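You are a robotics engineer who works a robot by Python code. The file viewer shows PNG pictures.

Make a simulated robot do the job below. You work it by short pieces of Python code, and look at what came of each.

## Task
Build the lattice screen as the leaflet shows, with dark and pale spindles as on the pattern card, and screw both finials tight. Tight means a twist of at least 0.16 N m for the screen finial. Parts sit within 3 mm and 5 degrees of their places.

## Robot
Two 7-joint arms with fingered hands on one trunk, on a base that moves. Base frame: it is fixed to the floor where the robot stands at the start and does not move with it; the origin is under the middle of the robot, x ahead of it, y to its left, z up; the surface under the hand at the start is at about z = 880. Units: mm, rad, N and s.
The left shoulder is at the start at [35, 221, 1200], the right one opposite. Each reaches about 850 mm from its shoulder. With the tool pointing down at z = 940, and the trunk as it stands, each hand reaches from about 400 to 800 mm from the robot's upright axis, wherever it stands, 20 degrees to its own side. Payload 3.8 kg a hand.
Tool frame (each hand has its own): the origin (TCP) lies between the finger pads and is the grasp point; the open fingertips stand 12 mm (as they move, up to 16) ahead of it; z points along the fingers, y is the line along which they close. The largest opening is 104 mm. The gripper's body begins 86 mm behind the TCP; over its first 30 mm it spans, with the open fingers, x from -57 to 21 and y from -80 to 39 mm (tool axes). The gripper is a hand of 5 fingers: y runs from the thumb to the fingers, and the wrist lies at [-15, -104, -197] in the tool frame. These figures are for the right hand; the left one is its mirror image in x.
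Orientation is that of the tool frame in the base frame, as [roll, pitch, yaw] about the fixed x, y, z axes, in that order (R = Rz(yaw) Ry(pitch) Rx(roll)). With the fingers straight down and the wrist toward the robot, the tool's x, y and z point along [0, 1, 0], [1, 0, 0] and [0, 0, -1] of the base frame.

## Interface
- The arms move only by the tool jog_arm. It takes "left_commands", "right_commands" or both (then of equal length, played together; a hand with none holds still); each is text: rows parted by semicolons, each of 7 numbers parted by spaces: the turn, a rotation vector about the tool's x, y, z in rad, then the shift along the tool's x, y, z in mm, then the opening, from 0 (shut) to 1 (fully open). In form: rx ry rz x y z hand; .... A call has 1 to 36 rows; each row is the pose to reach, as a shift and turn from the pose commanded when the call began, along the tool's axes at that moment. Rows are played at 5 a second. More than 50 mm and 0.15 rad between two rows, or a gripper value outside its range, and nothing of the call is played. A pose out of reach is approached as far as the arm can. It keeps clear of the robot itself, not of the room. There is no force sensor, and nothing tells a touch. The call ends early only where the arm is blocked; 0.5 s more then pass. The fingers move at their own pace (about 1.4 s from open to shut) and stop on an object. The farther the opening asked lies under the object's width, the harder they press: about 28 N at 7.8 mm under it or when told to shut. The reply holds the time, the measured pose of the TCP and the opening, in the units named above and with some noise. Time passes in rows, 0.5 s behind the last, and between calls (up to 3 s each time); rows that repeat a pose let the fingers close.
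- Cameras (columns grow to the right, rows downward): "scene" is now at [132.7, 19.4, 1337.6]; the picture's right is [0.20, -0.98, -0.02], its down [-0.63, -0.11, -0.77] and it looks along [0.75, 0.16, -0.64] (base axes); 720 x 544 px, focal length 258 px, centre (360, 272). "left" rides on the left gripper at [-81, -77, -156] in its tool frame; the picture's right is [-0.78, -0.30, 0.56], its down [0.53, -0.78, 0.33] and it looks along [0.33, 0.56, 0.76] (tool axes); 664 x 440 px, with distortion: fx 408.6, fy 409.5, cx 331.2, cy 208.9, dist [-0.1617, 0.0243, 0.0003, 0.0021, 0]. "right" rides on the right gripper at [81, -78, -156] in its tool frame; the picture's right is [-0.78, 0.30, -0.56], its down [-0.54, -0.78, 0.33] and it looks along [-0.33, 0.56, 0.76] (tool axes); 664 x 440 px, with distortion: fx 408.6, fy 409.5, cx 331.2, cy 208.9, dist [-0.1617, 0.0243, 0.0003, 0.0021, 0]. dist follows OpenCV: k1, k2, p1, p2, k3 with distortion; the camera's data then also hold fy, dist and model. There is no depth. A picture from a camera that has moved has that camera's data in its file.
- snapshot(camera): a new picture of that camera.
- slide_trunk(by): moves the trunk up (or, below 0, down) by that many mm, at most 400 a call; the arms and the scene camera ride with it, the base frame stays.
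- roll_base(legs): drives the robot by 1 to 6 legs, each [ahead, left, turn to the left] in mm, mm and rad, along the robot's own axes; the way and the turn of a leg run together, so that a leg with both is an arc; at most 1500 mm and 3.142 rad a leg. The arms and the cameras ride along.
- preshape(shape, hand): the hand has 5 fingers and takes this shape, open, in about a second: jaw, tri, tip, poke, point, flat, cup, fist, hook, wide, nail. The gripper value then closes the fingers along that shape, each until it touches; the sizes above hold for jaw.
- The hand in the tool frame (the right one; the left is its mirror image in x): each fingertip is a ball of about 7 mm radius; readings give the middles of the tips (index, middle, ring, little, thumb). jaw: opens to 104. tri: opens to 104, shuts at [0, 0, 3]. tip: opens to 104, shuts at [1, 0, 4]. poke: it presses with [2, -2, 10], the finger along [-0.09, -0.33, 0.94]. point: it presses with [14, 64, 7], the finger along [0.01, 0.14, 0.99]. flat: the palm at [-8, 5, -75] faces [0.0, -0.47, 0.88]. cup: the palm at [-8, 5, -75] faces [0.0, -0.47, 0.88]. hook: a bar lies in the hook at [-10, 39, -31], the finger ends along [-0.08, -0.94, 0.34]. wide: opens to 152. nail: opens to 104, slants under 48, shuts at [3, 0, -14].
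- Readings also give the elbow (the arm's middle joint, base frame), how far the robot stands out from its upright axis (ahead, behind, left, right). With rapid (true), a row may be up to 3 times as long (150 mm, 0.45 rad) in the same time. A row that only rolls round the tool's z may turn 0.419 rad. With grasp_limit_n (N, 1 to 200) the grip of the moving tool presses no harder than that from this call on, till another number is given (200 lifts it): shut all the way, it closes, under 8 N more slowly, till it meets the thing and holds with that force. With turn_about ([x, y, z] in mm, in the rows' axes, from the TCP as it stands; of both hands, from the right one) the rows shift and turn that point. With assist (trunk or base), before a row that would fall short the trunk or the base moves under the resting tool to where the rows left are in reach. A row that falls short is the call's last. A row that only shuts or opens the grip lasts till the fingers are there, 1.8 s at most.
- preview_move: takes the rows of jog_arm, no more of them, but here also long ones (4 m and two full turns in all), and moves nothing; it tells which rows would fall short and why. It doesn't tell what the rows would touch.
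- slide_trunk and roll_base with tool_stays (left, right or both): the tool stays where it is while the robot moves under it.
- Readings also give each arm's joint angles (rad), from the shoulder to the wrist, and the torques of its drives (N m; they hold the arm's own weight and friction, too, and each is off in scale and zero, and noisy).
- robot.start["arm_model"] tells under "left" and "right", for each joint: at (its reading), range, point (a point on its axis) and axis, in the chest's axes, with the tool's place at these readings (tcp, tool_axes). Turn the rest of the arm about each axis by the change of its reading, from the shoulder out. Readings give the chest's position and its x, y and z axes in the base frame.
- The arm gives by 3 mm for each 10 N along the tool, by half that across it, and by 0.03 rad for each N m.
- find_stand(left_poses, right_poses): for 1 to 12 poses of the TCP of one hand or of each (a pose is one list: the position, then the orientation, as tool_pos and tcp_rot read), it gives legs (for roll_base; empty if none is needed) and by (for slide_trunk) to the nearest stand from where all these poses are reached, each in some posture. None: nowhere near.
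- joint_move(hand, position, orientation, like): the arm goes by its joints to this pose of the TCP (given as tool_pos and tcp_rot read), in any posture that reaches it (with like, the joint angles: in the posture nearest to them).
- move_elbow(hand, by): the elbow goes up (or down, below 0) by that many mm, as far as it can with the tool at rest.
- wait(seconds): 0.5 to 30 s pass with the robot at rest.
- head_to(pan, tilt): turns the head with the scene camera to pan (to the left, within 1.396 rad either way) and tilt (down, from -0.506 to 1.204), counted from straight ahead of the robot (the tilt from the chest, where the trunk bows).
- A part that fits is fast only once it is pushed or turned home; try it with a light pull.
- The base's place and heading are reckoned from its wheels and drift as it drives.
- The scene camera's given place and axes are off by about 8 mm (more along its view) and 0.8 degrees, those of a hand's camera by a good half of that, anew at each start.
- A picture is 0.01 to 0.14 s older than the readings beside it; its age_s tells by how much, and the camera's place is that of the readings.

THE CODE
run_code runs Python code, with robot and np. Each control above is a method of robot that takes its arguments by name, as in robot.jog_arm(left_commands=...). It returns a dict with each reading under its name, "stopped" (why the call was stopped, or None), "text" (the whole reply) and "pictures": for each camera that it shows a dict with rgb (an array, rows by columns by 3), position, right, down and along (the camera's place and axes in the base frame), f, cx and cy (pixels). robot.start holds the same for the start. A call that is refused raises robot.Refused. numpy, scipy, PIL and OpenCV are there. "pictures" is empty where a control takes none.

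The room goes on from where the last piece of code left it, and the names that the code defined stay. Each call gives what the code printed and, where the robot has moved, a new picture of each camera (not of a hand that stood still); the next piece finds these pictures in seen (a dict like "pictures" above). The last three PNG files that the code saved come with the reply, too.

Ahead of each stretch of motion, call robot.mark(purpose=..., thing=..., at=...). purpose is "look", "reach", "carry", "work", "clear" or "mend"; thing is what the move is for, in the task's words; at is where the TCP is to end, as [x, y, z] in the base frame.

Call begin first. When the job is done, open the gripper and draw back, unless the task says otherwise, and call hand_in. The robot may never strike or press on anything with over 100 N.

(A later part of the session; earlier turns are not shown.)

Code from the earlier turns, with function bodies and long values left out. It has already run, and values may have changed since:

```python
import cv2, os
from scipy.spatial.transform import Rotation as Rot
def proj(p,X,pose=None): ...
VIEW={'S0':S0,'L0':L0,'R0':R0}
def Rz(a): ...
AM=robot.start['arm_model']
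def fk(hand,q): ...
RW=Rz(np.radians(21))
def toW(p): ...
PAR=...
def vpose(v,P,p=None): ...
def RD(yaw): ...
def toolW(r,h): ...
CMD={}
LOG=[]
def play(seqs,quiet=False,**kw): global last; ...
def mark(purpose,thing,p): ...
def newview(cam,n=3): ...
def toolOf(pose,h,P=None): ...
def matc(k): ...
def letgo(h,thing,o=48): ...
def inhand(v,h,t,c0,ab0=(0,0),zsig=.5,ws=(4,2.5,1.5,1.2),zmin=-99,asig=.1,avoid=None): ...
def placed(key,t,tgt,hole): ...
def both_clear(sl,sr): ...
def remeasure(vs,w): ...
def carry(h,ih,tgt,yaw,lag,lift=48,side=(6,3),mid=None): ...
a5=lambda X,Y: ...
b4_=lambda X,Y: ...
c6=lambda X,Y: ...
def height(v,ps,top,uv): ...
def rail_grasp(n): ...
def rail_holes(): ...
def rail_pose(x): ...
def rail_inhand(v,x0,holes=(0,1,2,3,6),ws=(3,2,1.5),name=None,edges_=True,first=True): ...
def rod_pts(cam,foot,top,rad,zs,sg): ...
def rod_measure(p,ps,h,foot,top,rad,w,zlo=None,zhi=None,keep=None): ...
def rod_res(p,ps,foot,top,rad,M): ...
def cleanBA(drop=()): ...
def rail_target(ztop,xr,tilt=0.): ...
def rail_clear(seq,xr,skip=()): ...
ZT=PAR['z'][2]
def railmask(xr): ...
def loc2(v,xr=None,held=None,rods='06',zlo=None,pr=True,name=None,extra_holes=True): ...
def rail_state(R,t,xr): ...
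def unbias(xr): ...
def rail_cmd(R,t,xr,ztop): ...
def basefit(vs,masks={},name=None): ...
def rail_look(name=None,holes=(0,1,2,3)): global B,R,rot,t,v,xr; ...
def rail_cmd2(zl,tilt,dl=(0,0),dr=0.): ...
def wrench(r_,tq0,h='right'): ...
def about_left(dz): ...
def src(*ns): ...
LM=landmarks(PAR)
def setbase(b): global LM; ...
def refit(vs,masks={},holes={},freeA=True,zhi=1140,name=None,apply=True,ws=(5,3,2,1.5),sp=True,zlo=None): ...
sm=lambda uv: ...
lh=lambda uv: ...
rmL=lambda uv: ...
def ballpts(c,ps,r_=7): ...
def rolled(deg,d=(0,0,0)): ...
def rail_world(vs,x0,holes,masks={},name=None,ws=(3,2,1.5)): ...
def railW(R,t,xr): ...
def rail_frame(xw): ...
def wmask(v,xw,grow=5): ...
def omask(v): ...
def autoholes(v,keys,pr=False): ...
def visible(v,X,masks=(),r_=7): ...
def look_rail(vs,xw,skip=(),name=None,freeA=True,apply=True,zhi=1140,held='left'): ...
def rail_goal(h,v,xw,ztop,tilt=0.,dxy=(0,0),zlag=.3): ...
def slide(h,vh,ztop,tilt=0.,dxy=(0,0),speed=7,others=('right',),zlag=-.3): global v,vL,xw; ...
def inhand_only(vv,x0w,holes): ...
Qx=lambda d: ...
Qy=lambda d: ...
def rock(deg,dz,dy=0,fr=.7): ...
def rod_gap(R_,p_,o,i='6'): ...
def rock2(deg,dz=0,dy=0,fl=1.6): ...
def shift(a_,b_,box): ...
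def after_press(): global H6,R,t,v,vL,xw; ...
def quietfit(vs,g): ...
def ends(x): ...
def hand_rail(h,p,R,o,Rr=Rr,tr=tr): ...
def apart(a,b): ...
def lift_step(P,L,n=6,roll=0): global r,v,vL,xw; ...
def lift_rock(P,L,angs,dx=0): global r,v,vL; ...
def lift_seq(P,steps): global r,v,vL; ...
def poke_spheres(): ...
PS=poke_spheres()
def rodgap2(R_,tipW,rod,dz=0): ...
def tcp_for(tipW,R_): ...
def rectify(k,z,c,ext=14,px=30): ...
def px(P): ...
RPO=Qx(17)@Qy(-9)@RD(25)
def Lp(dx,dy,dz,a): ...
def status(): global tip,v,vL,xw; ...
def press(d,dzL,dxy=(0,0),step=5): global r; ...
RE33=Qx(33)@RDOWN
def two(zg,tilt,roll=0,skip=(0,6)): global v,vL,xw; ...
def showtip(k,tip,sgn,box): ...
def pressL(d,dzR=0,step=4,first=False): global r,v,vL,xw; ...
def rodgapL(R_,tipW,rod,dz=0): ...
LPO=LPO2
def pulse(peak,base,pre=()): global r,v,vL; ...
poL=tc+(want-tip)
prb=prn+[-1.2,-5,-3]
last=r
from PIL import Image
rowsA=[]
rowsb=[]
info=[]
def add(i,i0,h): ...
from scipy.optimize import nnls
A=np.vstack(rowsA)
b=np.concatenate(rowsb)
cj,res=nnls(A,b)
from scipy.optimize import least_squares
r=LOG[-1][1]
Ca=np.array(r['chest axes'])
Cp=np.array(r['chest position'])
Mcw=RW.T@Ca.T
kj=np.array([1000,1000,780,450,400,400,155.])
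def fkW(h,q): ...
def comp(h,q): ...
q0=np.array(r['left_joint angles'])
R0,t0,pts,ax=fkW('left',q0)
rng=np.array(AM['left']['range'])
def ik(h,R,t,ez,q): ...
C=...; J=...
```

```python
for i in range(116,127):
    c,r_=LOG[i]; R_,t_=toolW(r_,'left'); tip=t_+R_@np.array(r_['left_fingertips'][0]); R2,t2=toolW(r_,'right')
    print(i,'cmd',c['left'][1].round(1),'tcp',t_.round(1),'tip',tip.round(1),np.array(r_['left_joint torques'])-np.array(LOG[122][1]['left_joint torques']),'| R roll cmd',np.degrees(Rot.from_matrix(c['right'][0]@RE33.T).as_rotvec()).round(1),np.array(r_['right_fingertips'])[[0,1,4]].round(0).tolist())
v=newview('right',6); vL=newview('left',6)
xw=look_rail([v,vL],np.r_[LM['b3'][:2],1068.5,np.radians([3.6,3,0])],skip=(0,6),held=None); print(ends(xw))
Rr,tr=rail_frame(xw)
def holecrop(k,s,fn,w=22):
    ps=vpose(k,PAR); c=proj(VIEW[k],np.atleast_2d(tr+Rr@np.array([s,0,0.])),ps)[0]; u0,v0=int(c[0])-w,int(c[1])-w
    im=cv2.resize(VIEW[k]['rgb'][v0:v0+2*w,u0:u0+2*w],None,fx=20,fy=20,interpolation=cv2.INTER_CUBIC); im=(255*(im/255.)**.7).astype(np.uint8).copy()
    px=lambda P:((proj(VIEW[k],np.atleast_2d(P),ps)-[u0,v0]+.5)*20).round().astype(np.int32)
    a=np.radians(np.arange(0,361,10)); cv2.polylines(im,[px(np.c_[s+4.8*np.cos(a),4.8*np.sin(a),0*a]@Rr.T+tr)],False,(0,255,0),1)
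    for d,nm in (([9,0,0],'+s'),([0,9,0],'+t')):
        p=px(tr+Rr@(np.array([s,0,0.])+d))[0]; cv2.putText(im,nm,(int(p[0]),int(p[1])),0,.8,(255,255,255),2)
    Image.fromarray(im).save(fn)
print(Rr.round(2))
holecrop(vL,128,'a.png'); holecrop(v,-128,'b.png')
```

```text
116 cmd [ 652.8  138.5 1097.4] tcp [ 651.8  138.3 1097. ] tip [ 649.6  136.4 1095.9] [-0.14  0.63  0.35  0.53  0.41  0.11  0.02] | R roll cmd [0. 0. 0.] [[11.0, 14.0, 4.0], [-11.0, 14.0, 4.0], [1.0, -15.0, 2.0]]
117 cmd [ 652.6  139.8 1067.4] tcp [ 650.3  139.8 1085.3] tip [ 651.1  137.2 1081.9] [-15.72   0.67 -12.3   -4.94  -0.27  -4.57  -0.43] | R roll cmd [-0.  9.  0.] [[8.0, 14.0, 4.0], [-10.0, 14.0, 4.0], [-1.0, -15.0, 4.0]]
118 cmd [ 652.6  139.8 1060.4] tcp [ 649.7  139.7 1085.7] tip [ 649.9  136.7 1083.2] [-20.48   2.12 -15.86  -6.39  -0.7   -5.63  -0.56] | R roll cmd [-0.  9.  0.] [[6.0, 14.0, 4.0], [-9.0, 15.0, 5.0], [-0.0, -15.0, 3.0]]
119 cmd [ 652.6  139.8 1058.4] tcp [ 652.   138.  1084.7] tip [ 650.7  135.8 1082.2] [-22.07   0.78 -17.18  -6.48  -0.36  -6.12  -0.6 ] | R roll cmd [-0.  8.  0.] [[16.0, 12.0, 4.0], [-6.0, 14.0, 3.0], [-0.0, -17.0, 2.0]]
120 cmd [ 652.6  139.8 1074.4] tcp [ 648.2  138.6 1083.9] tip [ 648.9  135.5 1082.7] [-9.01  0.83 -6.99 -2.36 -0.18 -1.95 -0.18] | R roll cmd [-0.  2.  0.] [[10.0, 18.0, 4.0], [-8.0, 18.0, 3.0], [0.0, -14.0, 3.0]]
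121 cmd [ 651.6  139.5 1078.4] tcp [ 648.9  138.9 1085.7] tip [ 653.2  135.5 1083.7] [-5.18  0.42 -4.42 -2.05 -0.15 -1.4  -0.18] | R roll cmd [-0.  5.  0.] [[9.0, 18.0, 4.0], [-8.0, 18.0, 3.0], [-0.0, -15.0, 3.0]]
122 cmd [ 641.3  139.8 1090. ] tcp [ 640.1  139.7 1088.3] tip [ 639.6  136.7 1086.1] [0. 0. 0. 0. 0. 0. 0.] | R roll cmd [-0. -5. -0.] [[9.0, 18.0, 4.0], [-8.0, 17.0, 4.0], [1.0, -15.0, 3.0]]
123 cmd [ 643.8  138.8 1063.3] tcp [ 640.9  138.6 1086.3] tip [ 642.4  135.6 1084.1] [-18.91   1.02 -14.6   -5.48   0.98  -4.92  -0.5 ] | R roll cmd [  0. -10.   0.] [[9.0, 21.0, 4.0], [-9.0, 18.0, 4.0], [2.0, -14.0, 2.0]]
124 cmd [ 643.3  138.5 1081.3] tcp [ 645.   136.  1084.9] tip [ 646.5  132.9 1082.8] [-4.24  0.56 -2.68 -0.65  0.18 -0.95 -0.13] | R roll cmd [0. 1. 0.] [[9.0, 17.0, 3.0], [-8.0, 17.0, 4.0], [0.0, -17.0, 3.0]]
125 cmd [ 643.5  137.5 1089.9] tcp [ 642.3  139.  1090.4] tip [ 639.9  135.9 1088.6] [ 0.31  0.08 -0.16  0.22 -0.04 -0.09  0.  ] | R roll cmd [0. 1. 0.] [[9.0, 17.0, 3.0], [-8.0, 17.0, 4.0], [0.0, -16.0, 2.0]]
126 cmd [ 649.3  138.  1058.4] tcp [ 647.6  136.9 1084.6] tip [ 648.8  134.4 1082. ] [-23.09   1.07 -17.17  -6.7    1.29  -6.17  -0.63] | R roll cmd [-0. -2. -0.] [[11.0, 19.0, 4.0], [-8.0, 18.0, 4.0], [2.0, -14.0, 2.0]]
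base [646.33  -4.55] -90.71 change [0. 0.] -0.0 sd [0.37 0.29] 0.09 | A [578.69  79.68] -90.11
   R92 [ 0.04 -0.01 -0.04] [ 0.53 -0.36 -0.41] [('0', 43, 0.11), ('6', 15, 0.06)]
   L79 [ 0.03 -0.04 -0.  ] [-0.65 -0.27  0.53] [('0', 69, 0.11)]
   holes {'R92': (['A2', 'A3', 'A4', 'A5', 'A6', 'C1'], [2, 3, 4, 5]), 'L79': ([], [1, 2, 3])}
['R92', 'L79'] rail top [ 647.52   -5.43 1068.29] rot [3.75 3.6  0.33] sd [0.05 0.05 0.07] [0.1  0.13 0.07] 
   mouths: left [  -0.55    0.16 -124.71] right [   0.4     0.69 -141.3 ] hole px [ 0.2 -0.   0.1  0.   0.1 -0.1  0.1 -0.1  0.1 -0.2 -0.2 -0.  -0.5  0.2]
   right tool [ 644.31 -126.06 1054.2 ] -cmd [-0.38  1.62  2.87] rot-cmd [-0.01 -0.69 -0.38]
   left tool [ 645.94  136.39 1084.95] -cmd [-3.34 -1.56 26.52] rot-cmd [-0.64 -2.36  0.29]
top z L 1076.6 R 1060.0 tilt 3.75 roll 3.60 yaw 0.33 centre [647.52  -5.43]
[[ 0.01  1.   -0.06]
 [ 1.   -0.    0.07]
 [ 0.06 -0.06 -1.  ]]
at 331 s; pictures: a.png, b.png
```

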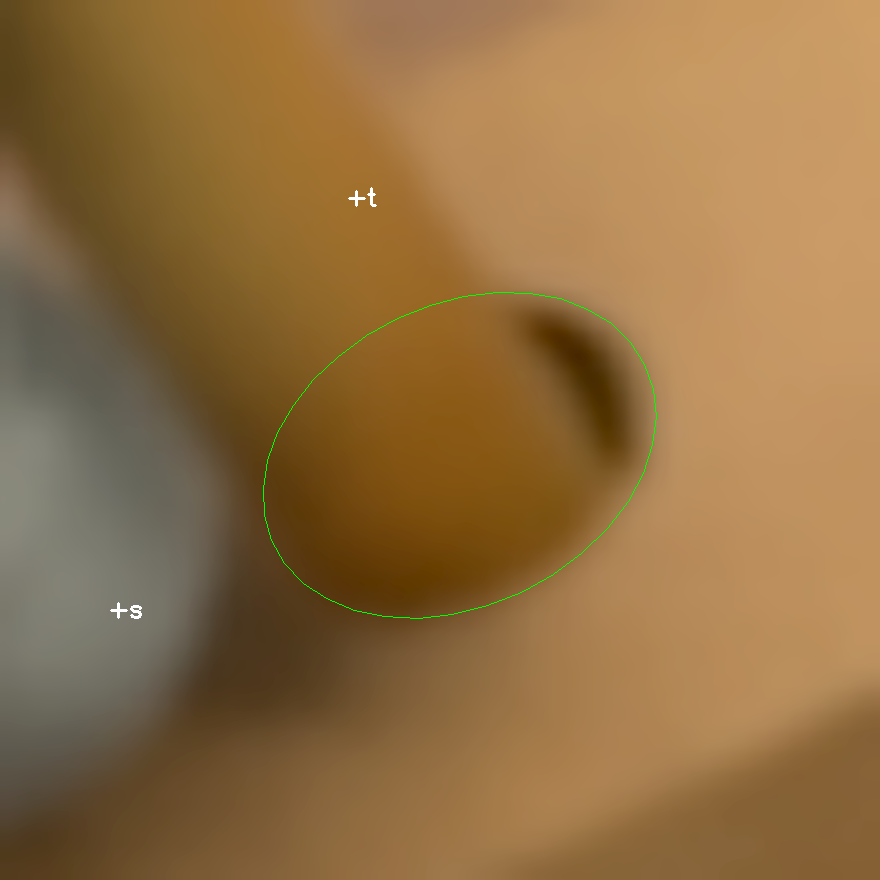

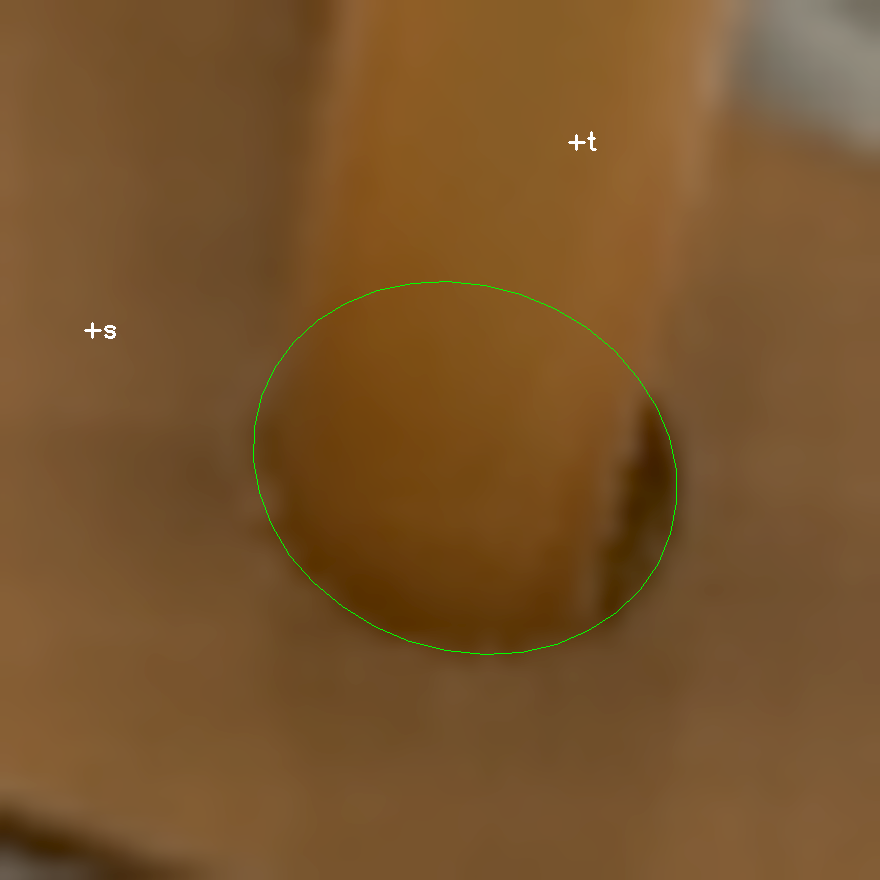

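```python
mark('mend','first rail',poL+[-7,1.5,-35])
sl=[(poL+[x,y,-d],LPO,0) for x,y,d in ((-2.5,.6,30),(-5,1.2,31),(-7,1.5,33),(-7.5,1.5,35),(-7.5,1.5,35))]
sr=[(prb+[0,y,z],Qy(a)@RE33,0) for y,z,a in ((-1,-1,-3),(-2,-2.5,-4),(-2.5,-4,-4),(-2.5,-4,-4),(-2.5,-4,-4))]
r=play({'left':sl,'right':sr}); print(r['left_fingertips'][0],r['right_fingertips'][:2],r['right_fingertips'][4]); print(np.array(r['left_joint torques'])-np.array(LOG[122][1]['left_joint torques']),r['right_joint torques'])
two(1068.4,3.6,2)
```

```text
left at [ 637.97  137.29 1085.4 ] err [-3.81 -2.16 31.97] rot [-0.98 -3.19  0.09] w 0.0 q [ 1.15  0.76 -0.83  1.68  0.87 -1.02  0.7 ]
right at [ 642.72 -126.32 1055.  ] err [-1.97  3.86  7.67] rot [ 0.07 -0.59  0.1 ] w 18.1 q [ 1.7   0.82 -1.65  1.47 -1.59  0.63 -2.29]
[-0.8, 9.2, 5.0] [[8.9, 18.7, 3.7], [-9.0, 17.5, 4.3]] [1.0, -14.5, 3.1]
[-25.96   3.45 -18.97  -9.65   0.82  -6.96  -0.67] [16.31, 4.74, 7.22, -1.27, -0.76, 0.81, -0.31]
hand exerts F [  3.95   2.72 -42.69] M [-0.29  0.12  0.07] sd [1.62 1.04 0.84 0.16 0.25 0.19]
hand exerts F [ -5.16  -8.02 -12.45] M [ 0.47 -0.51 -0.18] sd [1.75 1.08 0.83 0.18 0.22 0.21]
base [645.76  -4.62] -90.68 change [-0.58 -0.07] 0.02 sd [0.62 0.58] 0.09 | A [578.09  79.76] -90.16
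   R93 [ 0.01  0.02 -0.  ] [ 0.01 -0.24 -0.41] [('0', 50, 0.09), ('6', 25, 0.27)]
   L80 [-0.01 -0.02  0.  ] [0.07 0.1  0.29] [('0', 70, 0.16)]
   holes {'R93': (['A2', 'A3', 'A4', 'A5', 'A6'], [2, 3, 4, 5]), 'L80': (['A4', 'A5'], [1, 2, 3, 4])}
['R93', 'L80'] rail top [ 646.59   -5.36 1068.82] rot [3.62 3.32 0.15] sd [0.04 0.04 0.06] [0.07 0.13 0.06] 
   mouths: left [  -0.44    0.28 -124.49] right [  -0.21    0.77 -140.46] hole px [ 0.1 -0.1  0.  -0.   0.  -0.1  0.  -0.   0.1 -0.   0.1 -0.1 -0.1  0.  -0.2  0.1]
   right tool [ 643.26 -126.32 1054.42] -cmd [-1.42  3.86  7.08] rot-cmd [ 0.05 -0.7   0.06]
   left tool [ 638.31  136.5  1084.19] -cmd [-3.47 -2.95 30.76] rot-cmd [-0.98 -3.22  0.15]
top z L 1076.8 R 1060.8 tilt 3.62 roll 3.32 yaw 0.15 centre [646.59  -5.36]
   left tips in rail [[139.3, -0.2, -5.2], [168.2, -28.4, -42.8], [152.1, -27.8, -42.9]] TCP [142.4 -10.2  -5.9]
   right tips in rail [[-111.8, 16.6, 3.2], [-127.1, 17.0, 12.6], [-119.5, -15.7, 11.1]] TCP [-121.7   -1.6    6.9]
at 332 s; pictures: scene, left
```

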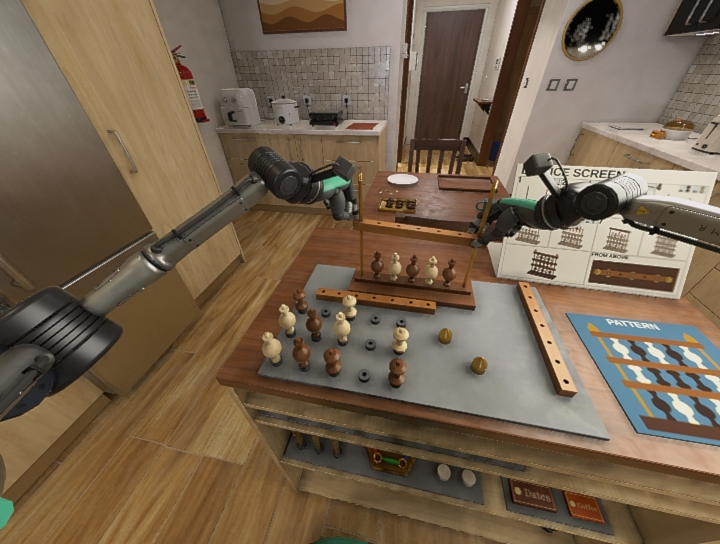

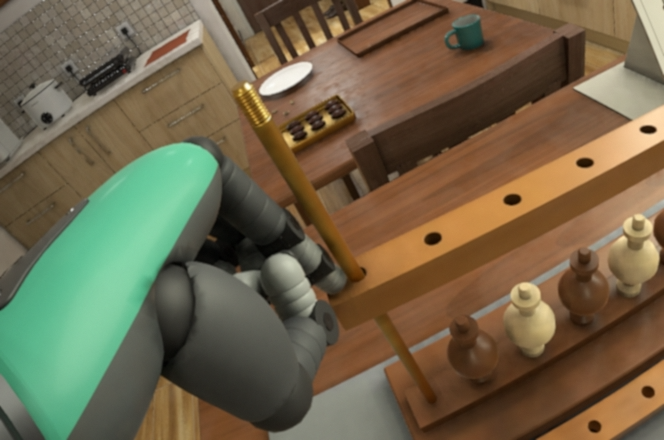

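```python
rod=LM['b0']; print(rod)
tipW=np.array([646.5,135.0,1083.])
for a in (0,6,9,13):
    R_=Qy(a)@LPO
    print(a,'finger dir',(R_@np.array([.09,-.33,.94])).round(2))
    for dz in (0,20,40): print('   ',dz,rodgapL(R_,tipW,rod,dz))
q=np.array(r['left_joint angles'])
for a in (0,9,13):
    q2,e=ik('left',Qy(a)@LPO,np.array([647,137,1084.5]),1125,q); print(a,q2.round(2),e,comp('left',q2)[1].round(2))
```

```text
[647.28 123.29 919.63]
0 finger dir [-0.09 -0.15 -0.99]
    0 [([-2.0, 1.0, 3.0], 0.7), ([-3.0, 4.0, -2.0], 1.2), ([-3.0, 7.0, -7.0], 1.9)]
    20 [([-2.0, 1.0, 3.0], 0.7), ([-3.0, 4.0, -2.0], 1.2), ([-3.0, 7.0, -7.0], 1.9)]
    40 [([-2.0, 1.0, 3.0], 0.7), ([-3.0, 4.0, -2.0], 1.2), ([-3.0, 7.0, -7.0], 1.9)]
6 finger dir [-0.19 -0.15 -0.97]
    0 [([-2.0, 1.0, 3.0], 0.7), ([-3.0, 4.0, -2.0], 1.3), ([-3.0, 7.0, -7.0], 2.2)]
    20 [([-2.0, 1.0, 3.0], 0.7), ([-3.0, 4.0, -2.0], 1.3), ([-3.0, 7.0, -7.0], 2.2)]
    40 [([-2.0, 1.0, 3.0], 0.7), ([-3.0, 4.0, -2.0], 1.3), ([-3.0, 7.0, -7.0], 2.2)]
9 finger dir [-0.24 -0.15 -0.96]
    0 [([-2.0, 1.0, 3.0], 0.7), ([-3.0, 4.0, -2.0], 1.3), ([-3.0, 7.0, -7.0], 2.3)]
    20 [([-2.0, 1.0, 3.0], 0.7), ([-3.0, 4.0, -2.0], 1.3), ([-3.0, 7.0, -7.0], 2.3)]
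    40 [([-2.0, 1.0, 3.0], 0.7), ([-3.0, 4.0, -2.0], 1.3), ([-3.0, 7.0, -7.0], 2.3)]
13 finger dir [-0.31 -0.15 -0.94]
    0 [([-2.0, 1.0, 3.0], 0.7), ([-3.0, 4.0, -2.0], 1.4), ([-3.0, 7.0, -7.0], 2.6)]
    20 [([-2.0, 1.0, 3.0], 0.7), ([-3.0, 4.0, -2.0], 1.4), ([-3.0, 7.0, -7.0], 2.6)]
    40 [([-2.0, 1.0, 3.0], 0.7), ([-3.0, 4.0, -2.0], 1.4), ([-3.0, 7.0, -7.0], 2.6)]
0 [ 1.23  0.73 -0.89  1.6   0.93 -1.05  0.68] 1.3642420526593924e-12 [[ 0.12  0.08  0.1  -0.21 -0.12  0.1   0.  ]
 [-0.    0.61  0.11 -0.35 -0.16 -0.12 -0.03]
 [ 0.62 -0.03  0.47  0.17 -0.03  0.16  0.02]]
9 [ 1.25  0.62 -0.81  1.46  0.99 -1.24  0.59] 1.1368683772161603e-13 [[ 0.12  0.08  0.09 -0.17 -0.13  0.13  0.01]
 [-0.    0.61  0.11 -0.31 -0.18 -0.11 -0.03]
 [ 0.62 -0.03  0.42  0.19 -0.    0.14  0.02]]
13 [ 1.26  0.56 -0.76  1.38  1.   -1.32  0.55] 4.547473508864641e-13 [[ 0.12  0.08  0.09 -0.15 -0.12  0.15  0.01]
 [-0.    0.62  0.1  -0.28 -0.18 -0.1  -0.03]
 [ 0.62 -0.03  0.39  0.21  0.01  0.13  0.02]]
at 332 s; pictures: none, as the robot has not moved
```

```python
LPO2=Qy(9)@LPO
sl=[(poL+[x,1.5,-d],Qy(a)@LPO,0) for x,d,a in ((-5.5,34,2),(-3.5,34,5),(-2,34,8),(-1.5,35,9),(-1.5,35,9))]
r=play({'left':sl}); print(r['left_fingertips'][0],r['right_fingertips'][:2],r['right_fingertips'][4]); print(np.array(r['left_joint torques'])-np.array(LOG[122][1]['left_joint torques']),r['right_joint torques'])
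two(1068.4,3.6,2)
```

```text
left at [ 647.85  136.5  1085.3 ] err [ 0.06 -2.95 31.87] rot [-1.03 -3.01  0.22] w 0.0 q [ 1.24  0.67 -0.84  1.5   0.99 -1.16  0.62]
[-2.0, 1.1, 2.5] [[8.8, 17.5, 4.1], [-9.7, 16.8, 3.6]] [1.0, -14.5, 3.1]
[-29.39   2.63 -21.73  -7.55   0.85  -8.24  -0.89] [15.73, 4.3, 6.43, -2.32, -0.95, 0.68, -0.33]
hand exerts F [ -7.49   1.62 -47.28] M [-0.    0.    0.24] sd [1.49 0.94 0.85 0.18 0.25 0.17]
hand exerts F [ -0.87  -7.2  -14.77] M [ 0.49 -0.44 -0.08] sd [1.75 1.07 0.83 0.18 0.22 0.21]
base [646.06  -4.96] -90.72 change [ 0.31 -0.34] -0.03 sd [0.63 0.59] 0.09 | A [578.57  79.53] -90.18
   R94 [ 0.01  0.05 -0.03] [-0.53  0.22  0.69] [('0', 44, 0.09), ('6', 25, 0.27)]
   L81 [-0.    0.03 -0.03] [ 0.4  -0.28 -0.3 ] [('0', 62, 0.09)]
   holes {'R94': (['A2', 'A3', 'A4', 'A5', 'A6'], [2, 3, 4, 5]), 'L81': (['A4', 'A5'], [1, 2, 3])}
['R94', 'L81'] rail top [ 647.     -5.57 1068.61] rot [3.73 3.75 0.41] sd [0.05 0.05 0.08] [0.12 0.14 0.07] 
   mouths: left [  -1.03    0.43 -124.45] right [   0.27    0.94 -140.91] hole px [-0.1  0.3  0.   0.2  0.1  0.1  0.  -0.1 -0.  -0.1 -0.2 -0.2 -0.4 -0.2]
   right tool [ 643.79 -126.65 1054.46] -cmd [-0.9   3.53  7.12] rot-cmd [ 0.1  -0.58  0.05]
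   left tool [ 648.56  136.11 1085.48] -cmd [ 0.78 -3.34 32.05] rot-cmd [-1.07 -3.13  0.26]
top z L 1076.8 R 1060.4 tilt 3.73 roll 3.75 yaw 0.41 centre [647.    -5.57]
   left tips in rail [[139.6, 1.2, -6.4], [168.6, -12.1, -46.8], [152.5, -11.7, -46.9]] TCP [142.5   0.   -7.7]
   right tips in rail [[-111.8, 15.2, 3.2], [-128.2, 16.0, 11.8], [-119.6, -15.9, 10.8]] TCP [-121.8   -1.9    6.5]
at 333 s; pictures: scene, left
```

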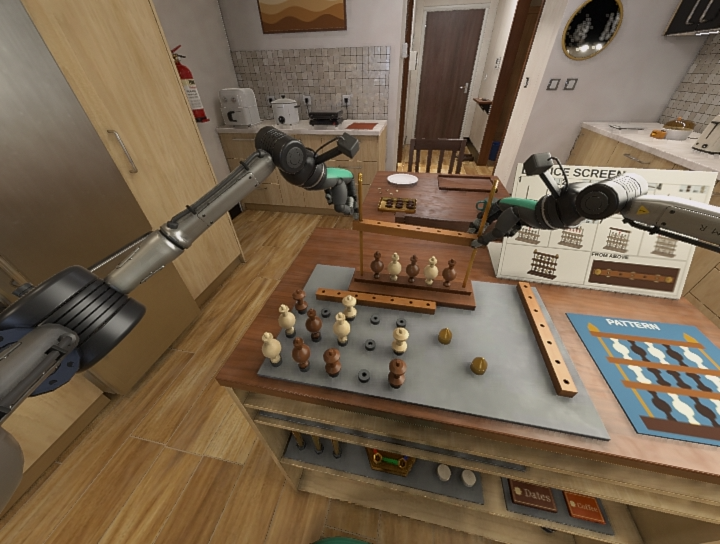

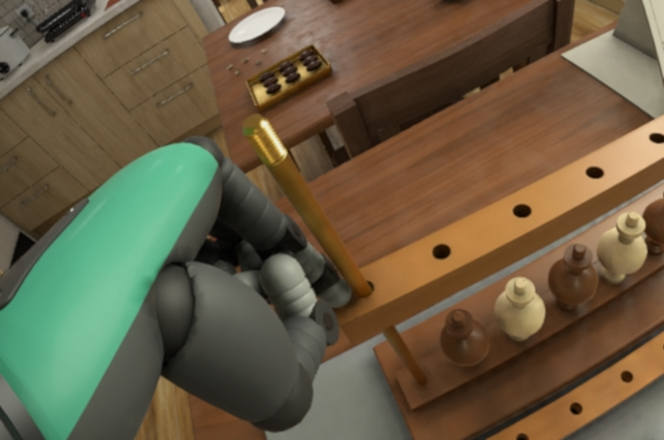

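```python
sl=[(poL+[-1.5,1.5,-d],Qy(a)@LPO,0) for d,a in ((35,9.5),(35,10),(37,10),(43,10),(43,10),(12,10),(12,10))]
sr=[(prb+[0,-2.5,z],Qy(a)@RE33,0) for z,a in ((-4,-7),(-4,-10),(-5,-11),(-7.5,-10),(-7.5,-8),(-6,-6),(-4,-4))]
r=play({'left':sl,'right':sr}); print(r['left_fingertips'][0],r['right_fingertips'][:2],r['right_fingertips'][4]); print(np.array(r['left_joint torques'])-np.array(LOG[122][1]['left_joint torques']),r['right_joint torques'])
zR=toolW(r,'right')[1][2]
two(1068.4 if zR>1052 else 1046,3.6 if zR>1052 else -2,1)
```

```text
left at [ 653.01  136.55 1086.5 ] err [ 5.23 -2.9  10.07] rot [-1.34 -3.29 -0.  ] w 0.0 q [ 1.25  0.65 -0.83  1.49  1.   -1.17  0.61]
right at [ 644.8  -126.48 1054.4 ] err [0.12 3.7  7.07] rot [ 0.33 -6.37  0.09] w 19.0 q [ 1.7   0.88 -1.67  1.56 -1.75  0.53 -2.19]
STOPPED stopped in row 5 (left hand): the arm was blocked; the commanded pose is now the measured one
clock: 334.8
left_tool_pos: [662.7, 218.4, 1086.5]
left_tcp_rot: [2.983, 0.295, 1.791]
left_grip_width: 0.0
left_shape: poke
left_fingertips: [[-1.1, 4.8, 4.1], [9.3, -4.5, -47.4], [24.8, -7.7, -55.3], [37.0, -9.3, -61.9], [-5.6, -2.9, -41.6]]
left_joint angles: [1.251, 0.654, -0.827, 1.485, 1.005, -1.173, 0.607]
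left_joint torques: [13.93, 1.3, 5.33, 0.95, -0.04, 0.1, -0.26]
left_elbow: [218.9, 305.9, 1125.2]
right_tool_pos: [749.3, -30.1, 1054.4]
right_tcp_rot: [2.926, -0.571, 2.056]
right_grip_width: 19.0
right_shape: tri
right_fingertips: [[9.3, 15.9, 3.3], [-9.3, 15.1, 2.5], [-24.6, -4.7, -66.2], [-36.8, -6.1, -71.3], [-0.4, -16.2, 2.9]]
right_joint angles: [1.7, 0.876, -1.667, 1.562, -1.749, 0.532, -2.192]
right_joint torques: [18.18, 1.26, 8.99, -2.25, -1.2, -0.68, -0.17]
right_elbow: [480.0, -458.4, 1207.8]
left joints allow a turn about the tool's z of: [1.396, -1.745]
right joints allow a turn about the tool's z of: [2.094, -0.175]
trunk travel left (down, up): [-279.0, 178.0]
robot x, y, heading: [102.0, -143.2, 0.358]
stands out: [698.0, 361.0, 462.0, 495.0]
chest position: [97.0, -147.7, 1206.2]
chest axes: [[0.9326, 0.3509, -0.0845], [-0.3522, 0.9359, -0.0004], [0.079, 0.0302, 0.9964]]
head pan, tilt: [0.201, 0.611]
stopped in row 5 (left hand): the arm was blocked; the commanded pose is now the measured one
Traceback (most recent call last):
  File "code206", line 4, in <module>
    r=play({'left':sl,'right':sr}); print(r['left_fingertips'][0],r['right_fingertips'][:2],r['right_fingertips'][4]); print(np.array(r['left_joint torques'])-np.array(LOG[122][1]['left_joint torques']),r['right_joint torques'])
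  File "code14", line 49, in play
    if r['stopped']: print(r['text']); raise RuntimeError('stopped')
                                       ^^^^^^^^^^^^^^^^^^^^^^^^^^^^^
RuntimeError: stopped
at 335 s; pictures: scene, right, left
```

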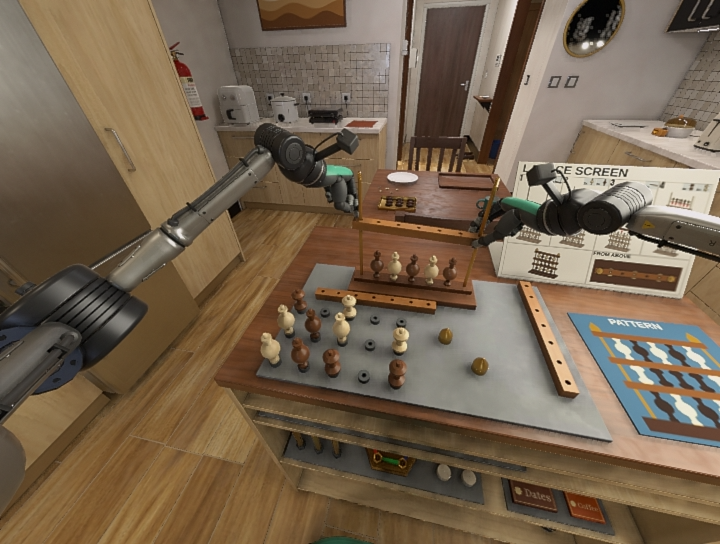

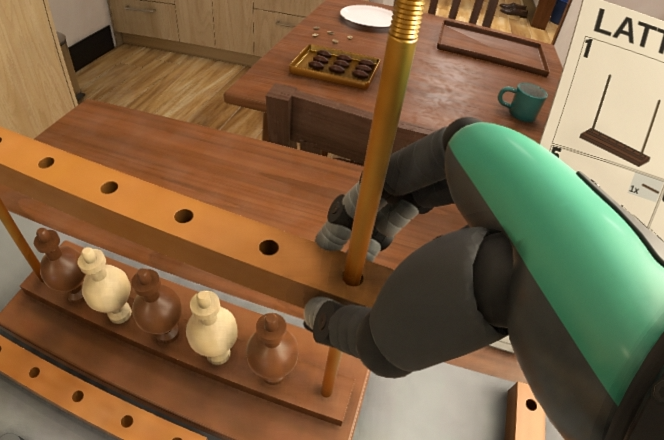

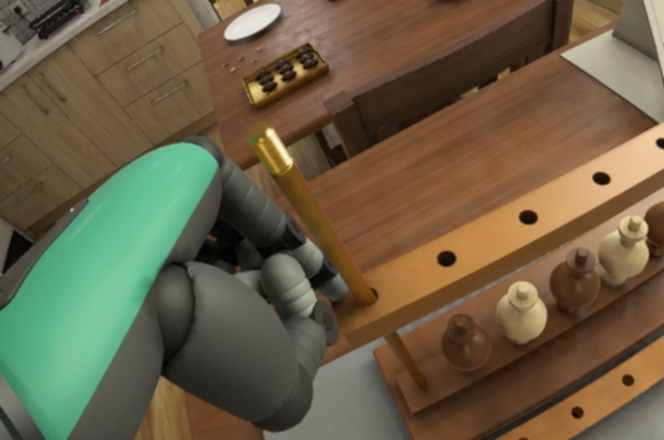

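```python
r=last
for h in ('left','right'):
    R_,t_=toolW(r,h); CMD[h]=(R_,t_)
two(1068.4,3.6,1)
showtip(vL,toolOf(vpose(vL,PAR),'left')[1]+toolOf(vpose(vL,PAR),'left')[0]@np.array(r['left_fingertips'][0]),1,(290,240,410,360))
```

```text
hand exerts F [-0.2  -0.65 -4.57] M [ 0.05  0.06 -0.02] sd [1.48 0.93 0.86 0.18 0.25 0.17]
hand exerts F [  7.14  -0.83 -12.77] M [ 0.25 -0.62 -0.28] sd [1.91 1.18 0.84 0.17 0.22 0.22]
base [645.43  -4.97] -90.7 change [-0.63 -0.01] 0.02 sd [0.63 0.59] 0.09 | A [577.67  79.63] -90.2
   R95 [-0.03  0.06 -0.06] [ 0.04  0.47 -0.16] [('0', 45, 0.08), ('6', 39, 0.18)]
   L82 [ 0.02 -0.02 -0.03] [-0.62 -0.74 -0.22] [('0', 67, 0.11)]
   holes {'R95': (['A3', 'A4', 'A5'], [2, 3, 4, 5]), 'L82': (['A4', 'A5'], [1, 2, 3])}
['R95', 'L82'] rail top [ 645.77   -5.65 1068.81] rot [ 3.47 -0.48 -0.1 ] sd [0.05 0.05 0.07] [0.11 0.16 0.07] 
   mouths: left [   0.69    0.3  -124.78] right [   0.32    0.78 -140.28] hole px [-0.1  0.4 -0.1  0.3 -0.1  0.1 -0.1 -0.1 -0.  -0.3 -0.2 -0.5 -0.2 -0.7]
   right tool [ 645.06 -125.87 1054.59] -cmd [0.26 0.61 0.19] rot-cmd [-0.11 -0.02 -0.04]
   left tool [ 653.13  136.12 1084.49] -cmd [ 0.12 -0.43 -2.01] rot-cmd [-0.08 -0.12 -0.05]
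top z L 1076.6 R 1061.1 tilt 3.47 roll -0.48 yaw -0.10 centre [645.77  -5.65]
   left tips in rail [[139.7, 10.5, -4.3], [168.8, -3.2, -46.9], [152.7, -2.8, -47.0]] TCP [142.5   5.5  -7. ]
   right tips in rail [[-110.8, 16.0, 2.5], [-127.3, 17.1, 11.0], [-120.2, -14.6, 12.4]] TCP [-120.9    0.9    6.9]
at 335 s; pictures: a.png
```

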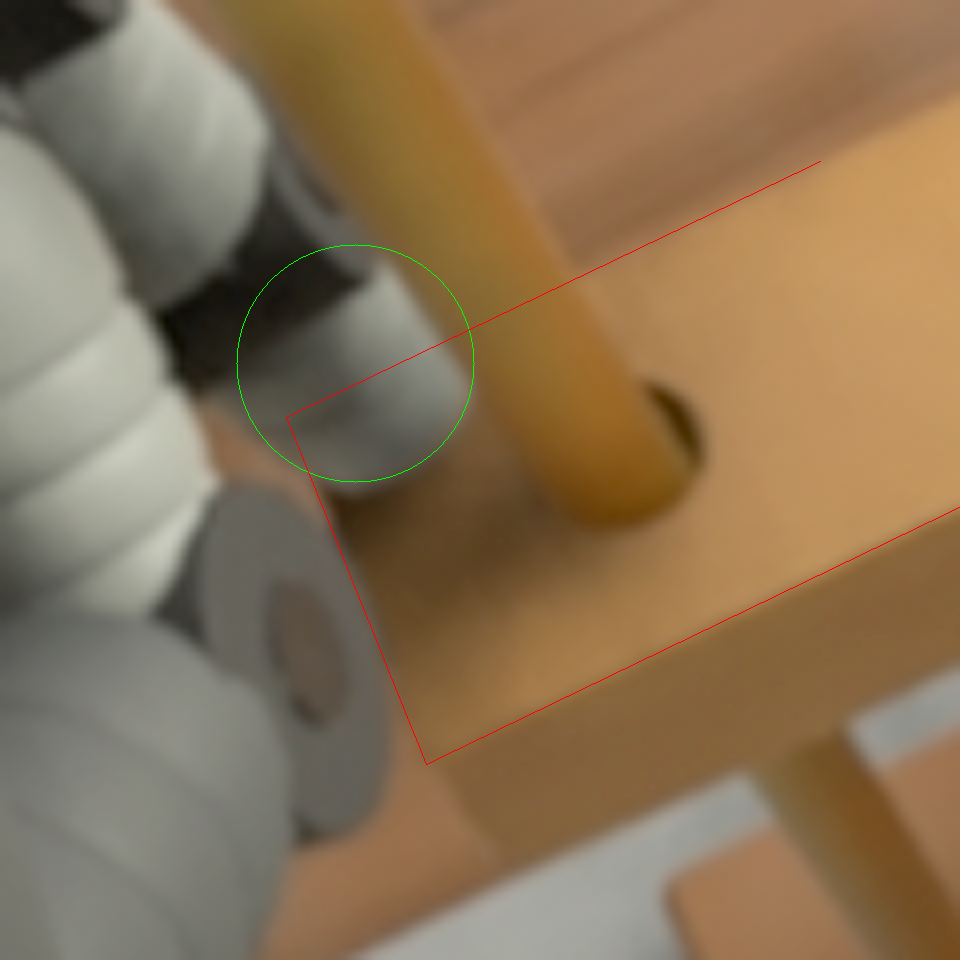

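```python
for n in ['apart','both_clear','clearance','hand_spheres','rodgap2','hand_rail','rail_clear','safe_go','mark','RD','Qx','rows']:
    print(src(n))
print(RPO, np.degrees(Rot.from_matrix(RPO@RD(10).T).as_euler('yxz'))); print(PS.shape); print(PS.round(0))
```

```text
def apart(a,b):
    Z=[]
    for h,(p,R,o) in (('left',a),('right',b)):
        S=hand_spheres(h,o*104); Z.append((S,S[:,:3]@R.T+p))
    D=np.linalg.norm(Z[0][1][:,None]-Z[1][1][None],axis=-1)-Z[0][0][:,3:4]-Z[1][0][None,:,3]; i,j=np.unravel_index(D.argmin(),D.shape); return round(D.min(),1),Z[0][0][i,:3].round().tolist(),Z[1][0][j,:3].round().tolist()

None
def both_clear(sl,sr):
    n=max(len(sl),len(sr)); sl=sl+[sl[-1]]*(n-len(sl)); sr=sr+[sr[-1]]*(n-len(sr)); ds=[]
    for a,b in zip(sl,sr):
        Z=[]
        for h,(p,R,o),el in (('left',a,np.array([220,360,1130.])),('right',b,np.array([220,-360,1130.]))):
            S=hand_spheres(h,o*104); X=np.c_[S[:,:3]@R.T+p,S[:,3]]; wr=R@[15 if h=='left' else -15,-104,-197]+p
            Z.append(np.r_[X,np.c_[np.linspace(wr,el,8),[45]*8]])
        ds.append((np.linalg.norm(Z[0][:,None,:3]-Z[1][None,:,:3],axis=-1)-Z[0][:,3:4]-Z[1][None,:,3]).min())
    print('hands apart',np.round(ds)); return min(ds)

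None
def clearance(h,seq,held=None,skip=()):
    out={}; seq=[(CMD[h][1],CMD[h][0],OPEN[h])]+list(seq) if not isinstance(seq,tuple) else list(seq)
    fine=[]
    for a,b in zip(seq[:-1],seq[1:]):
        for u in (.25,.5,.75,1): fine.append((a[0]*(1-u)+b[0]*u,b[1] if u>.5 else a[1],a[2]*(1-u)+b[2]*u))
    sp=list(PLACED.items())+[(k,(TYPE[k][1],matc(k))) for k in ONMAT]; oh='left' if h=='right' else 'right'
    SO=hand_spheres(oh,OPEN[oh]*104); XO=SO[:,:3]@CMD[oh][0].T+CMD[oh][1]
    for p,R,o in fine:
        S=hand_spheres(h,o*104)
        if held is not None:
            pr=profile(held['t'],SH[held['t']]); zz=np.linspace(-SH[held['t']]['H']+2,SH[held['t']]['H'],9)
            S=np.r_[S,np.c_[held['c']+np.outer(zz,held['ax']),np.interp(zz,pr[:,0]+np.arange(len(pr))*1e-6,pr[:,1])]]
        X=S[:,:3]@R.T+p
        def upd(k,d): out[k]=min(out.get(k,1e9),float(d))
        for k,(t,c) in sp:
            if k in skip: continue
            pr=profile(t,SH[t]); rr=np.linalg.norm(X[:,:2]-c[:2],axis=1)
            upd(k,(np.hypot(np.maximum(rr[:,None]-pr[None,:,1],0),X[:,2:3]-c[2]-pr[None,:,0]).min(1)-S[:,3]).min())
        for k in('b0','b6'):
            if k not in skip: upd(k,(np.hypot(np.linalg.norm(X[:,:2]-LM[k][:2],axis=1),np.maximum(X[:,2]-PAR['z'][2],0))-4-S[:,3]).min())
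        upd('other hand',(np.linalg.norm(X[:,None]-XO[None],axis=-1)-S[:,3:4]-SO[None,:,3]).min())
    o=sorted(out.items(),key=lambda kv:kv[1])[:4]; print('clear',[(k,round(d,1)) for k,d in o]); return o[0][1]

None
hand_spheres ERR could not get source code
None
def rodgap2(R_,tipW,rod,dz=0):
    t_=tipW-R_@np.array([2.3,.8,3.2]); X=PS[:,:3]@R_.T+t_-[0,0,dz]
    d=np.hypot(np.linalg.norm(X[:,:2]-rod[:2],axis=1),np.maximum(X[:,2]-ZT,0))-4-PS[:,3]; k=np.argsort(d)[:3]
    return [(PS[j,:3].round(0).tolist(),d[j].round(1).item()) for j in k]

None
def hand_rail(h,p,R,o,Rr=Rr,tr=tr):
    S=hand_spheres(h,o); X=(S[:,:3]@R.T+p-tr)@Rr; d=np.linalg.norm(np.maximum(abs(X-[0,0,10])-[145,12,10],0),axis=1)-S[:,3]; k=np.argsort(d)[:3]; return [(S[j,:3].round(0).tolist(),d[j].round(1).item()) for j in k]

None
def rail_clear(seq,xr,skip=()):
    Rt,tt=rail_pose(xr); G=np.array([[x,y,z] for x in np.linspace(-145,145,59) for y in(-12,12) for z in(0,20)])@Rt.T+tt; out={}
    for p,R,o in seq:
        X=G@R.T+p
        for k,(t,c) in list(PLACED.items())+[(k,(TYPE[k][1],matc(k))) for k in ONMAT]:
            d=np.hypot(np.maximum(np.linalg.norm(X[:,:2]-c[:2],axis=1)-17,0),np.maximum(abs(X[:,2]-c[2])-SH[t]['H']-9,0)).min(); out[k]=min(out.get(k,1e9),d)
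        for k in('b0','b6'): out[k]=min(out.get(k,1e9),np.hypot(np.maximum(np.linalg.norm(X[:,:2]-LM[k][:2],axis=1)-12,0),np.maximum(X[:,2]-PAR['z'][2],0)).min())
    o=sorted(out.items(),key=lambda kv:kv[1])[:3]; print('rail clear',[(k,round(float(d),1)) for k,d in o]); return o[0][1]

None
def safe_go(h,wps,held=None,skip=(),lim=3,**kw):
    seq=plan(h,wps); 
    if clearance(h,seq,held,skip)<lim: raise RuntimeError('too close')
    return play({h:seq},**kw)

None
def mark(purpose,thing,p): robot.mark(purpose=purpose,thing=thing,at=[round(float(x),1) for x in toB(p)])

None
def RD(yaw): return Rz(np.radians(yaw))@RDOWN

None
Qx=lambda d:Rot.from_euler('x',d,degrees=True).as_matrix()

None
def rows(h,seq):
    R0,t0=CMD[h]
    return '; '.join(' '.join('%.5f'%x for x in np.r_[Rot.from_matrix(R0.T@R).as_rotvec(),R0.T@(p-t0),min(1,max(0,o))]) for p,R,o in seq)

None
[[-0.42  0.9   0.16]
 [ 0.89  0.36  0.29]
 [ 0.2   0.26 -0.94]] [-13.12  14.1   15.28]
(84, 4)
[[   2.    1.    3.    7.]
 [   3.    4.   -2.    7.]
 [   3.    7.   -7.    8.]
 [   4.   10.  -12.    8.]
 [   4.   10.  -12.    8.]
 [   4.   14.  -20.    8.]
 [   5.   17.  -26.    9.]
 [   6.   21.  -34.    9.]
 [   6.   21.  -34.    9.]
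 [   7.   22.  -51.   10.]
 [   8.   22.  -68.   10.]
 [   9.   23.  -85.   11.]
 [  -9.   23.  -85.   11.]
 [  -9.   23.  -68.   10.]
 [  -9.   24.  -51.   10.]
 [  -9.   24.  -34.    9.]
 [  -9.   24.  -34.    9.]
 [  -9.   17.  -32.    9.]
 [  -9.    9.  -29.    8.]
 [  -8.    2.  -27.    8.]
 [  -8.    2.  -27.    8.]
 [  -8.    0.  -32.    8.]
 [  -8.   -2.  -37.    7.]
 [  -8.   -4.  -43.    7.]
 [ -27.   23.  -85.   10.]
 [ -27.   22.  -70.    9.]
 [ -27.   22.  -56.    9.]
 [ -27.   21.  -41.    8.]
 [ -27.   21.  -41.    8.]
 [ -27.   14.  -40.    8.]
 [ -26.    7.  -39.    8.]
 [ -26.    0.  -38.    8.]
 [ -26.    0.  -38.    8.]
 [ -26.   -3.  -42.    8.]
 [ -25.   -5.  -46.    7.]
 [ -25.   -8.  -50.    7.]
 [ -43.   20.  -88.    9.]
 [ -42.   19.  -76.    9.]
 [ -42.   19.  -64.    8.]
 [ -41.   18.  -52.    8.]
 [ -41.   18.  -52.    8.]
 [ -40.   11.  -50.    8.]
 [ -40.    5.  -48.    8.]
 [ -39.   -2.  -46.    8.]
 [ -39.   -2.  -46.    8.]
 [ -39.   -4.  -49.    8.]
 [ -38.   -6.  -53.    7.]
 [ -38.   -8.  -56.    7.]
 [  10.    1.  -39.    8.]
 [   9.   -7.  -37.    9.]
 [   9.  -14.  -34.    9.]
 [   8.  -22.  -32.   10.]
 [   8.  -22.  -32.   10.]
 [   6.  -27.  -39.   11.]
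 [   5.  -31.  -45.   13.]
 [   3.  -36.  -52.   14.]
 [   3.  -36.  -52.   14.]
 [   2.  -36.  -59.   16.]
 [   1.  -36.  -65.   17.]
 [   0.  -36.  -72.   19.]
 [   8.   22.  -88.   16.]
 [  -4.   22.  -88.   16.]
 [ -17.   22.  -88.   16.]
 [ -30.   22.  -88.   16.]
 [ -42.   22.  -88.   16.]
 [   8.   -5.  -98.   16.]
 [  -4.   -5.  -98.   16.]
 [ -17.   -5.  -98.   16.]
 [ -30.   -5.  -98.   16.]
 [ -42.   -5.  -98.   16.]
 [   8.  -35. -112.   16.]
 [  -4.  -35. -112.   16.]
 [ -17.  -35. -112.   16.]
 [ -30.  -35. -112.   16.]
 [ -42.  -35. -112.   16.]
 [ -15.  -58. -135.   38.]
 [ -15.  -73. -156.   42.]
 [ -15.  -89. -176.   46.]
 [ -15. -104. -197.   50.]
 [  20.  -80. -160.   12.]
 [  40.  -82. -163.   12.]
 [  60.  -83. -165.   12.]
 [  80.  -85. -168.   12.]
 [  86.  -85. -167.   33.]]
at 335 s; pictures: none, as the robot has not moved
```

```python
def sph(h,R_,t_,S=None):
    S=PS*([-1,1,1,1] if h=='left' else [1,1,1,1]) if S is None else S
    return np.c_[S[:,:3]@R_.T+t_,S[:,3]]
def gap(A,B):
    D=np.linalg.norm(A[:,None,:3]-B[None,:,:3],axis=-1)-A[:,3:4]-B[None,:,3]; i,j=np.unravel_index(D.argmin(),D.shape); return round(float(D.min()),1),int(i),int(j)
def rodd(X,k): return round(float((np.hypot(np.linalg.norm(X[:,:2]-LM[k][:2],axis=1),np.maximum(X[:,2]-ZT,0))-4-X[:,3]).min()),1)
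Rr,tr=rail_frame(np.r_[646,-5.5,1068.7,np.radians([3.6,0,0])])
def raild(X,skip=0): 
    Y=(X[skip:,:3]-tr)@Rr; return round(float((np.linalg.norm(np.maximum(abs(Y-[0,0,10])-[145,12,10],0),axis=1)-X[skip:,3]).min()),1)
LPO3=Qy(2)@LPO
for s2 in (22,66,108):
  for lean,yaw in ((20,10),(26,10),(32,10),(26,25),(32,25)):
    R2=Qx(lean)@Qy(-13)@RD(yaw); tip=tr+Rr@np.array([s2,0,-6.]); t2=tip-R2@np.array([2.3,.8,3.2])
    XR=sph('right',R2,t2); out=[]
    for dl,dr in ((0,0),(38,24),(38,0),(0,24)):
        XL=sph('left',LPO3,np.array([647,136.5,1085-dl])); out.append(gap(XL,XR-[0,0,dr,0]))
    print(s2,lean,yaw,out,'rods',rodd(XR,'b0'),rodd(XR,'b6'),rodd(XR-[0,0,25,0],'b0'),'rail',raild(XR,9))
```

```text
22 20 10 [(15.3, 83, 83), (14.7, 83, 83), (19.2, 83, 83), (21.6, 83, 83)] rods 95.9 55.4 95.9 rail 23.9
22 26 10 [(31.6, 83, 83), (31.2, 83, 83), (35.2, 83, 83), (36.8, 83, 83)] rods 95.9 48.0 95.9 rail 21.9
22 32 10 [(48.2, 83, 83), (47.7, 83, 83), (50.9, 83, 83), (52.9, 83, 83)] rods 95.9 41.5 95.9 rail 19.5
22 26 25 [(58.9, 83, 83), (56.9, 83, 83), (57.1, 83, 83), (65.8, 83, 83)] rods 95.9 43.3 95.9 rail 22.8
22 32 25 [(74.0, 83, 83), (71.8, 83, 83), (71.4, 83, 83), (80.7, 83, 83)] rods 95.9 37.6 95.9 rail 20.6
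66 20 10 [(-28.2, 83, 83), (-28.5, 83, 83), (-18.1, 83, 83), (-17.4, 83, 83)] rods 51.9 98.4 51.9 rail 23.9
66 26 10 [(-12.2, 83, 83), (-12.1, 83, 83), (-4.2, 83, 83), (-4.3, 83, 83)] rods 51.9 90.8 51.9 rail 21.9
66 32 10 [(4.3, 83, 83), (4.1, 83, 83), (10.0, 83, 83), (10.9, 83, 83)] rods 51.9 84.1 51.9 rail 19.5
66 26 25 [(16.4, 83, 83), (13.8, 83, 83), (15.0, 83, 83), (25.8, 83, 83)] rods 51.9 81.2 51.9 rail 22.8
66 32 25 [(31.2, 83, 83), (28.5, 83, 83), (28.6, 83, 83), (40.1, 83, 83)] rods 51.9 74.0 51.9 rail 20.6
108 20 10 [(-56.3, 83, 83), (-53.7, 83, 83), (-31.9, 83, 83), (-35.9, 83, 83)] rods 10.0 139.5 10.0 rail 23.9
108 26 10 [(-52.6, 83, 83), (-50.0, 83, 83), (-30.0, 83, 83), (-35.0, 83, 83)] rods 10.0 131.7 10.0 rail 21.9
108 32 10 [(-37.2, 83, 83), (-36.4, 83, 83), (-22.8, 83, 83), (-25.2, 83, 83)] rods 10.0 122.9 10.0 rail 19.5
108 26 25 [(-21.4, 83, 83), (-25.5, 83, 83), (-21.8, 83, 83), (-6.9, 83, 83)] rods 10.0 111.1 10.0 rail 22.8
108 32 25 [(-7.8, 83, 83), (-11.8, 83, 83), (-10.4, 83, 83), (5.1, 83, 83)] rods 10.0 101.7 10.0 rail 20.6
at 335 s; pictures: none, as the robot has not moved
```

```python
for i in (99,100,101,102,103,104,105,106,108): print(i,LOG[i][1]['right_fingertips'][0],end=' ')
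print()
Rzd=lambda d:Rz(np.radians(d))
def PO(h,yaw,lean,pit=-12): 
    sg=1 if h=='right' else -1; return Rzd(sg*yaw)@Qx(sg*lean)@Qy(pit)@RD(0)
print('down in tool: LPO',(LPO.T@[0,0,-1]).round(2),'RPO',(RPO.T@[0,0,-1]).round(2),'PO',(PO('right',25,18).T@[0,0,-1]).round(2))
rngs={h:np.array(AM[h]['range']) for h in ('left','right')}
def ik(h,R,t,ez,q):
    rg=rngs[h]
    def f(q):
        R_,t_,pts,ax=fkW(h,q); return np.r_[t_-t,Rot.from_matrix(R_@R.T).as_rotvec()*300,(pts[3][2]-ez)*.05]
    s=least_squares(f,np.clip(q,rg[:,0]+.02,rg[:,1]-.02),bounds=(rg[:,0],rg[:,1])); return s.x,np.abs(s.fun[:6]).max()
r=last; Ca=np.array(r['chest axes']); Cp=np.array(r['chest position']); Mcw=RW.T@Ca.T
for s2 in (66,106):
  for yl,ll,yr,lr in ((10,15,25,20),(25,15,25,20),(35,15,28,20),(45,15,28,20),(45,15,35,20)):
    R2=PO('right',yr,lr,-14); tip=tr+Rr@np.array([s2,0,-6.]); t2=tip-R2@np.array([2.3,.8,3.2]); R1=PO('left',yl,ll,-14); t1=np.array([646,135,1083.])-R1@np.array([-2.3,.8,3.2])
    XR=sph('right',R2,t2); XL=sph('left',R1,t1); out=[gap(XL-[0,0,dl,0],XR-[0,0,dr,0])[0] for dl,dr in ((0,0),(38,24),(38,0))]
    qr,er=ik('right',R2,t2,1200,np.array(r['right_joint angles'])); ql,el=ik('left',R1,t1,1130,np.array(r['left_joint angles']))
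    print(s2,(yl,ll,yr,lr),out,'Lrod',rodd(XL[4:],'b0'),rodd(XL[4:]-[0,0,38,0],'b0'),'Rrods',rodd(XR,'b0'),rodd(XR,'b6'),'ik',round(er,1),round(el,1),qr.round(2),'kz %.2f %.2f'%(1/comp('left',ql)[0][2,2],1/comp('right',qr)[0][2,2]))
```

```text
99 [2.9, 1.4, 2.9] 100 [2.1, 2.1, 3.8] 101 [1.5, 1.6, 2.9] 102 [2.3, 0.2, 2.7] 103 [2.7, -2.9, 2.1] 104 [2.7, -2.9, 2.1] 105 [2.5, 0.6, 3.1] 106 [2.5, 0.6, 3.1] 108 [2.2, 2.0, 3.2] 
down in tool: LPO [ 0.25 -0.26  0.93] RPO [-0.2  -0.26  0.94] PO [-0.31 -0.2   0.93]
66 (10, 15, 25, 20) [14.1, 15.1, 22.2] Lrod 3.2 3.2 Rrods 51.9 69.4 ik 0.0 0.0 [ 1.63  0.38 -1.45  1.28 -1.84  0.75 -2.43] kz 1.30 1.33
66 (25, 15, 25, 20) [48.5, 49.2, 54.3] Lrod 1.9 1.9 Rrods 51.9 69.4 ik 0.0 0.0 [ 1.63  0.38 -1.45  1.28 -1.84  0.75 -2.43] kz 1.30 1.33
66 (35, 15, 28, 20) [60.8, 60.2, 59.9] Lrod 0.9 0.9 Rrods 51.9 62.7 ik 0.0 0.0 [ 1.63  0.37 -1.45  1.25 -1.75  0.74 -2.55] kz 1.33 1.33
66 (45, 15, 28, 20) [59.4, 58.4, 57.6] Lrod -0.1 -0.1 Rrods 51.9 62.7 ik 0.0 0.0 [ 1.63  0.37 -1.45  1.25 -1.75  0.74 -2.55] kz 1.37 1.33
66 (45, 15, 35, 20) [57.6, 57.2, 57.2] Lrod -0.1 -0.1 Rrods 51.9 46.1 ik 0.0 0.0 [ 1.63  0.35 -1.44  1.16 -1.54  0.74 -2.84] kz 1.37 1.35
106 (10, 15, 25, 20) [-25.5, -22.7, -9.5] Lrod 3.2 3.2 Rrods 12.0 98.8 ik 0.0 0.0 [ 1.63  0.26 -1.44  1.19 -1.89  0.77 -2.4 ] kz 1.30 1.37
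106 (25, 15, 25, 20) [8.7, 10.3, 18.5] Lrod 1.9 1.9 Rrods 12.0 98.8 ik 0.0 0.0 [ 1.63  0.26 -1.44  1.19 -1.89  0.77 -2.4 ] kz 1.30 1.37
106 (35, 15, 28, 20) [20.9, 20.3, 20.6] Lrod 0.9 0.9 Rrods 12.0 91.2 ik 0.0 0.0 [ 1.63  0.26 -1.43  1.16 -1.8   0.75 -2.51] kz 1.33 1.37
106 (45, 15, 28, 20) [19.5, 18.4, 18.3] Lrod -0.1 -0.1 Rrods 12.0 91.2 ik 0.0 0.0 [ 1.63  0.26 -1.43  1.16 -1.8   0.75 -2.51] kz 1.37 1.37
106 (45, 15, 35, 20) [17.7, 17.2, 18.1] Lrod -0.1 -0.1 Rrods 12.0 73.0 ik 0.0 0.0 [ 1.63  0.24 -1.42  1.07 -1.59  0.75 -2.79] kz 1.37 1.38
at 335 s; pictures: none, as the robot has not moved
```

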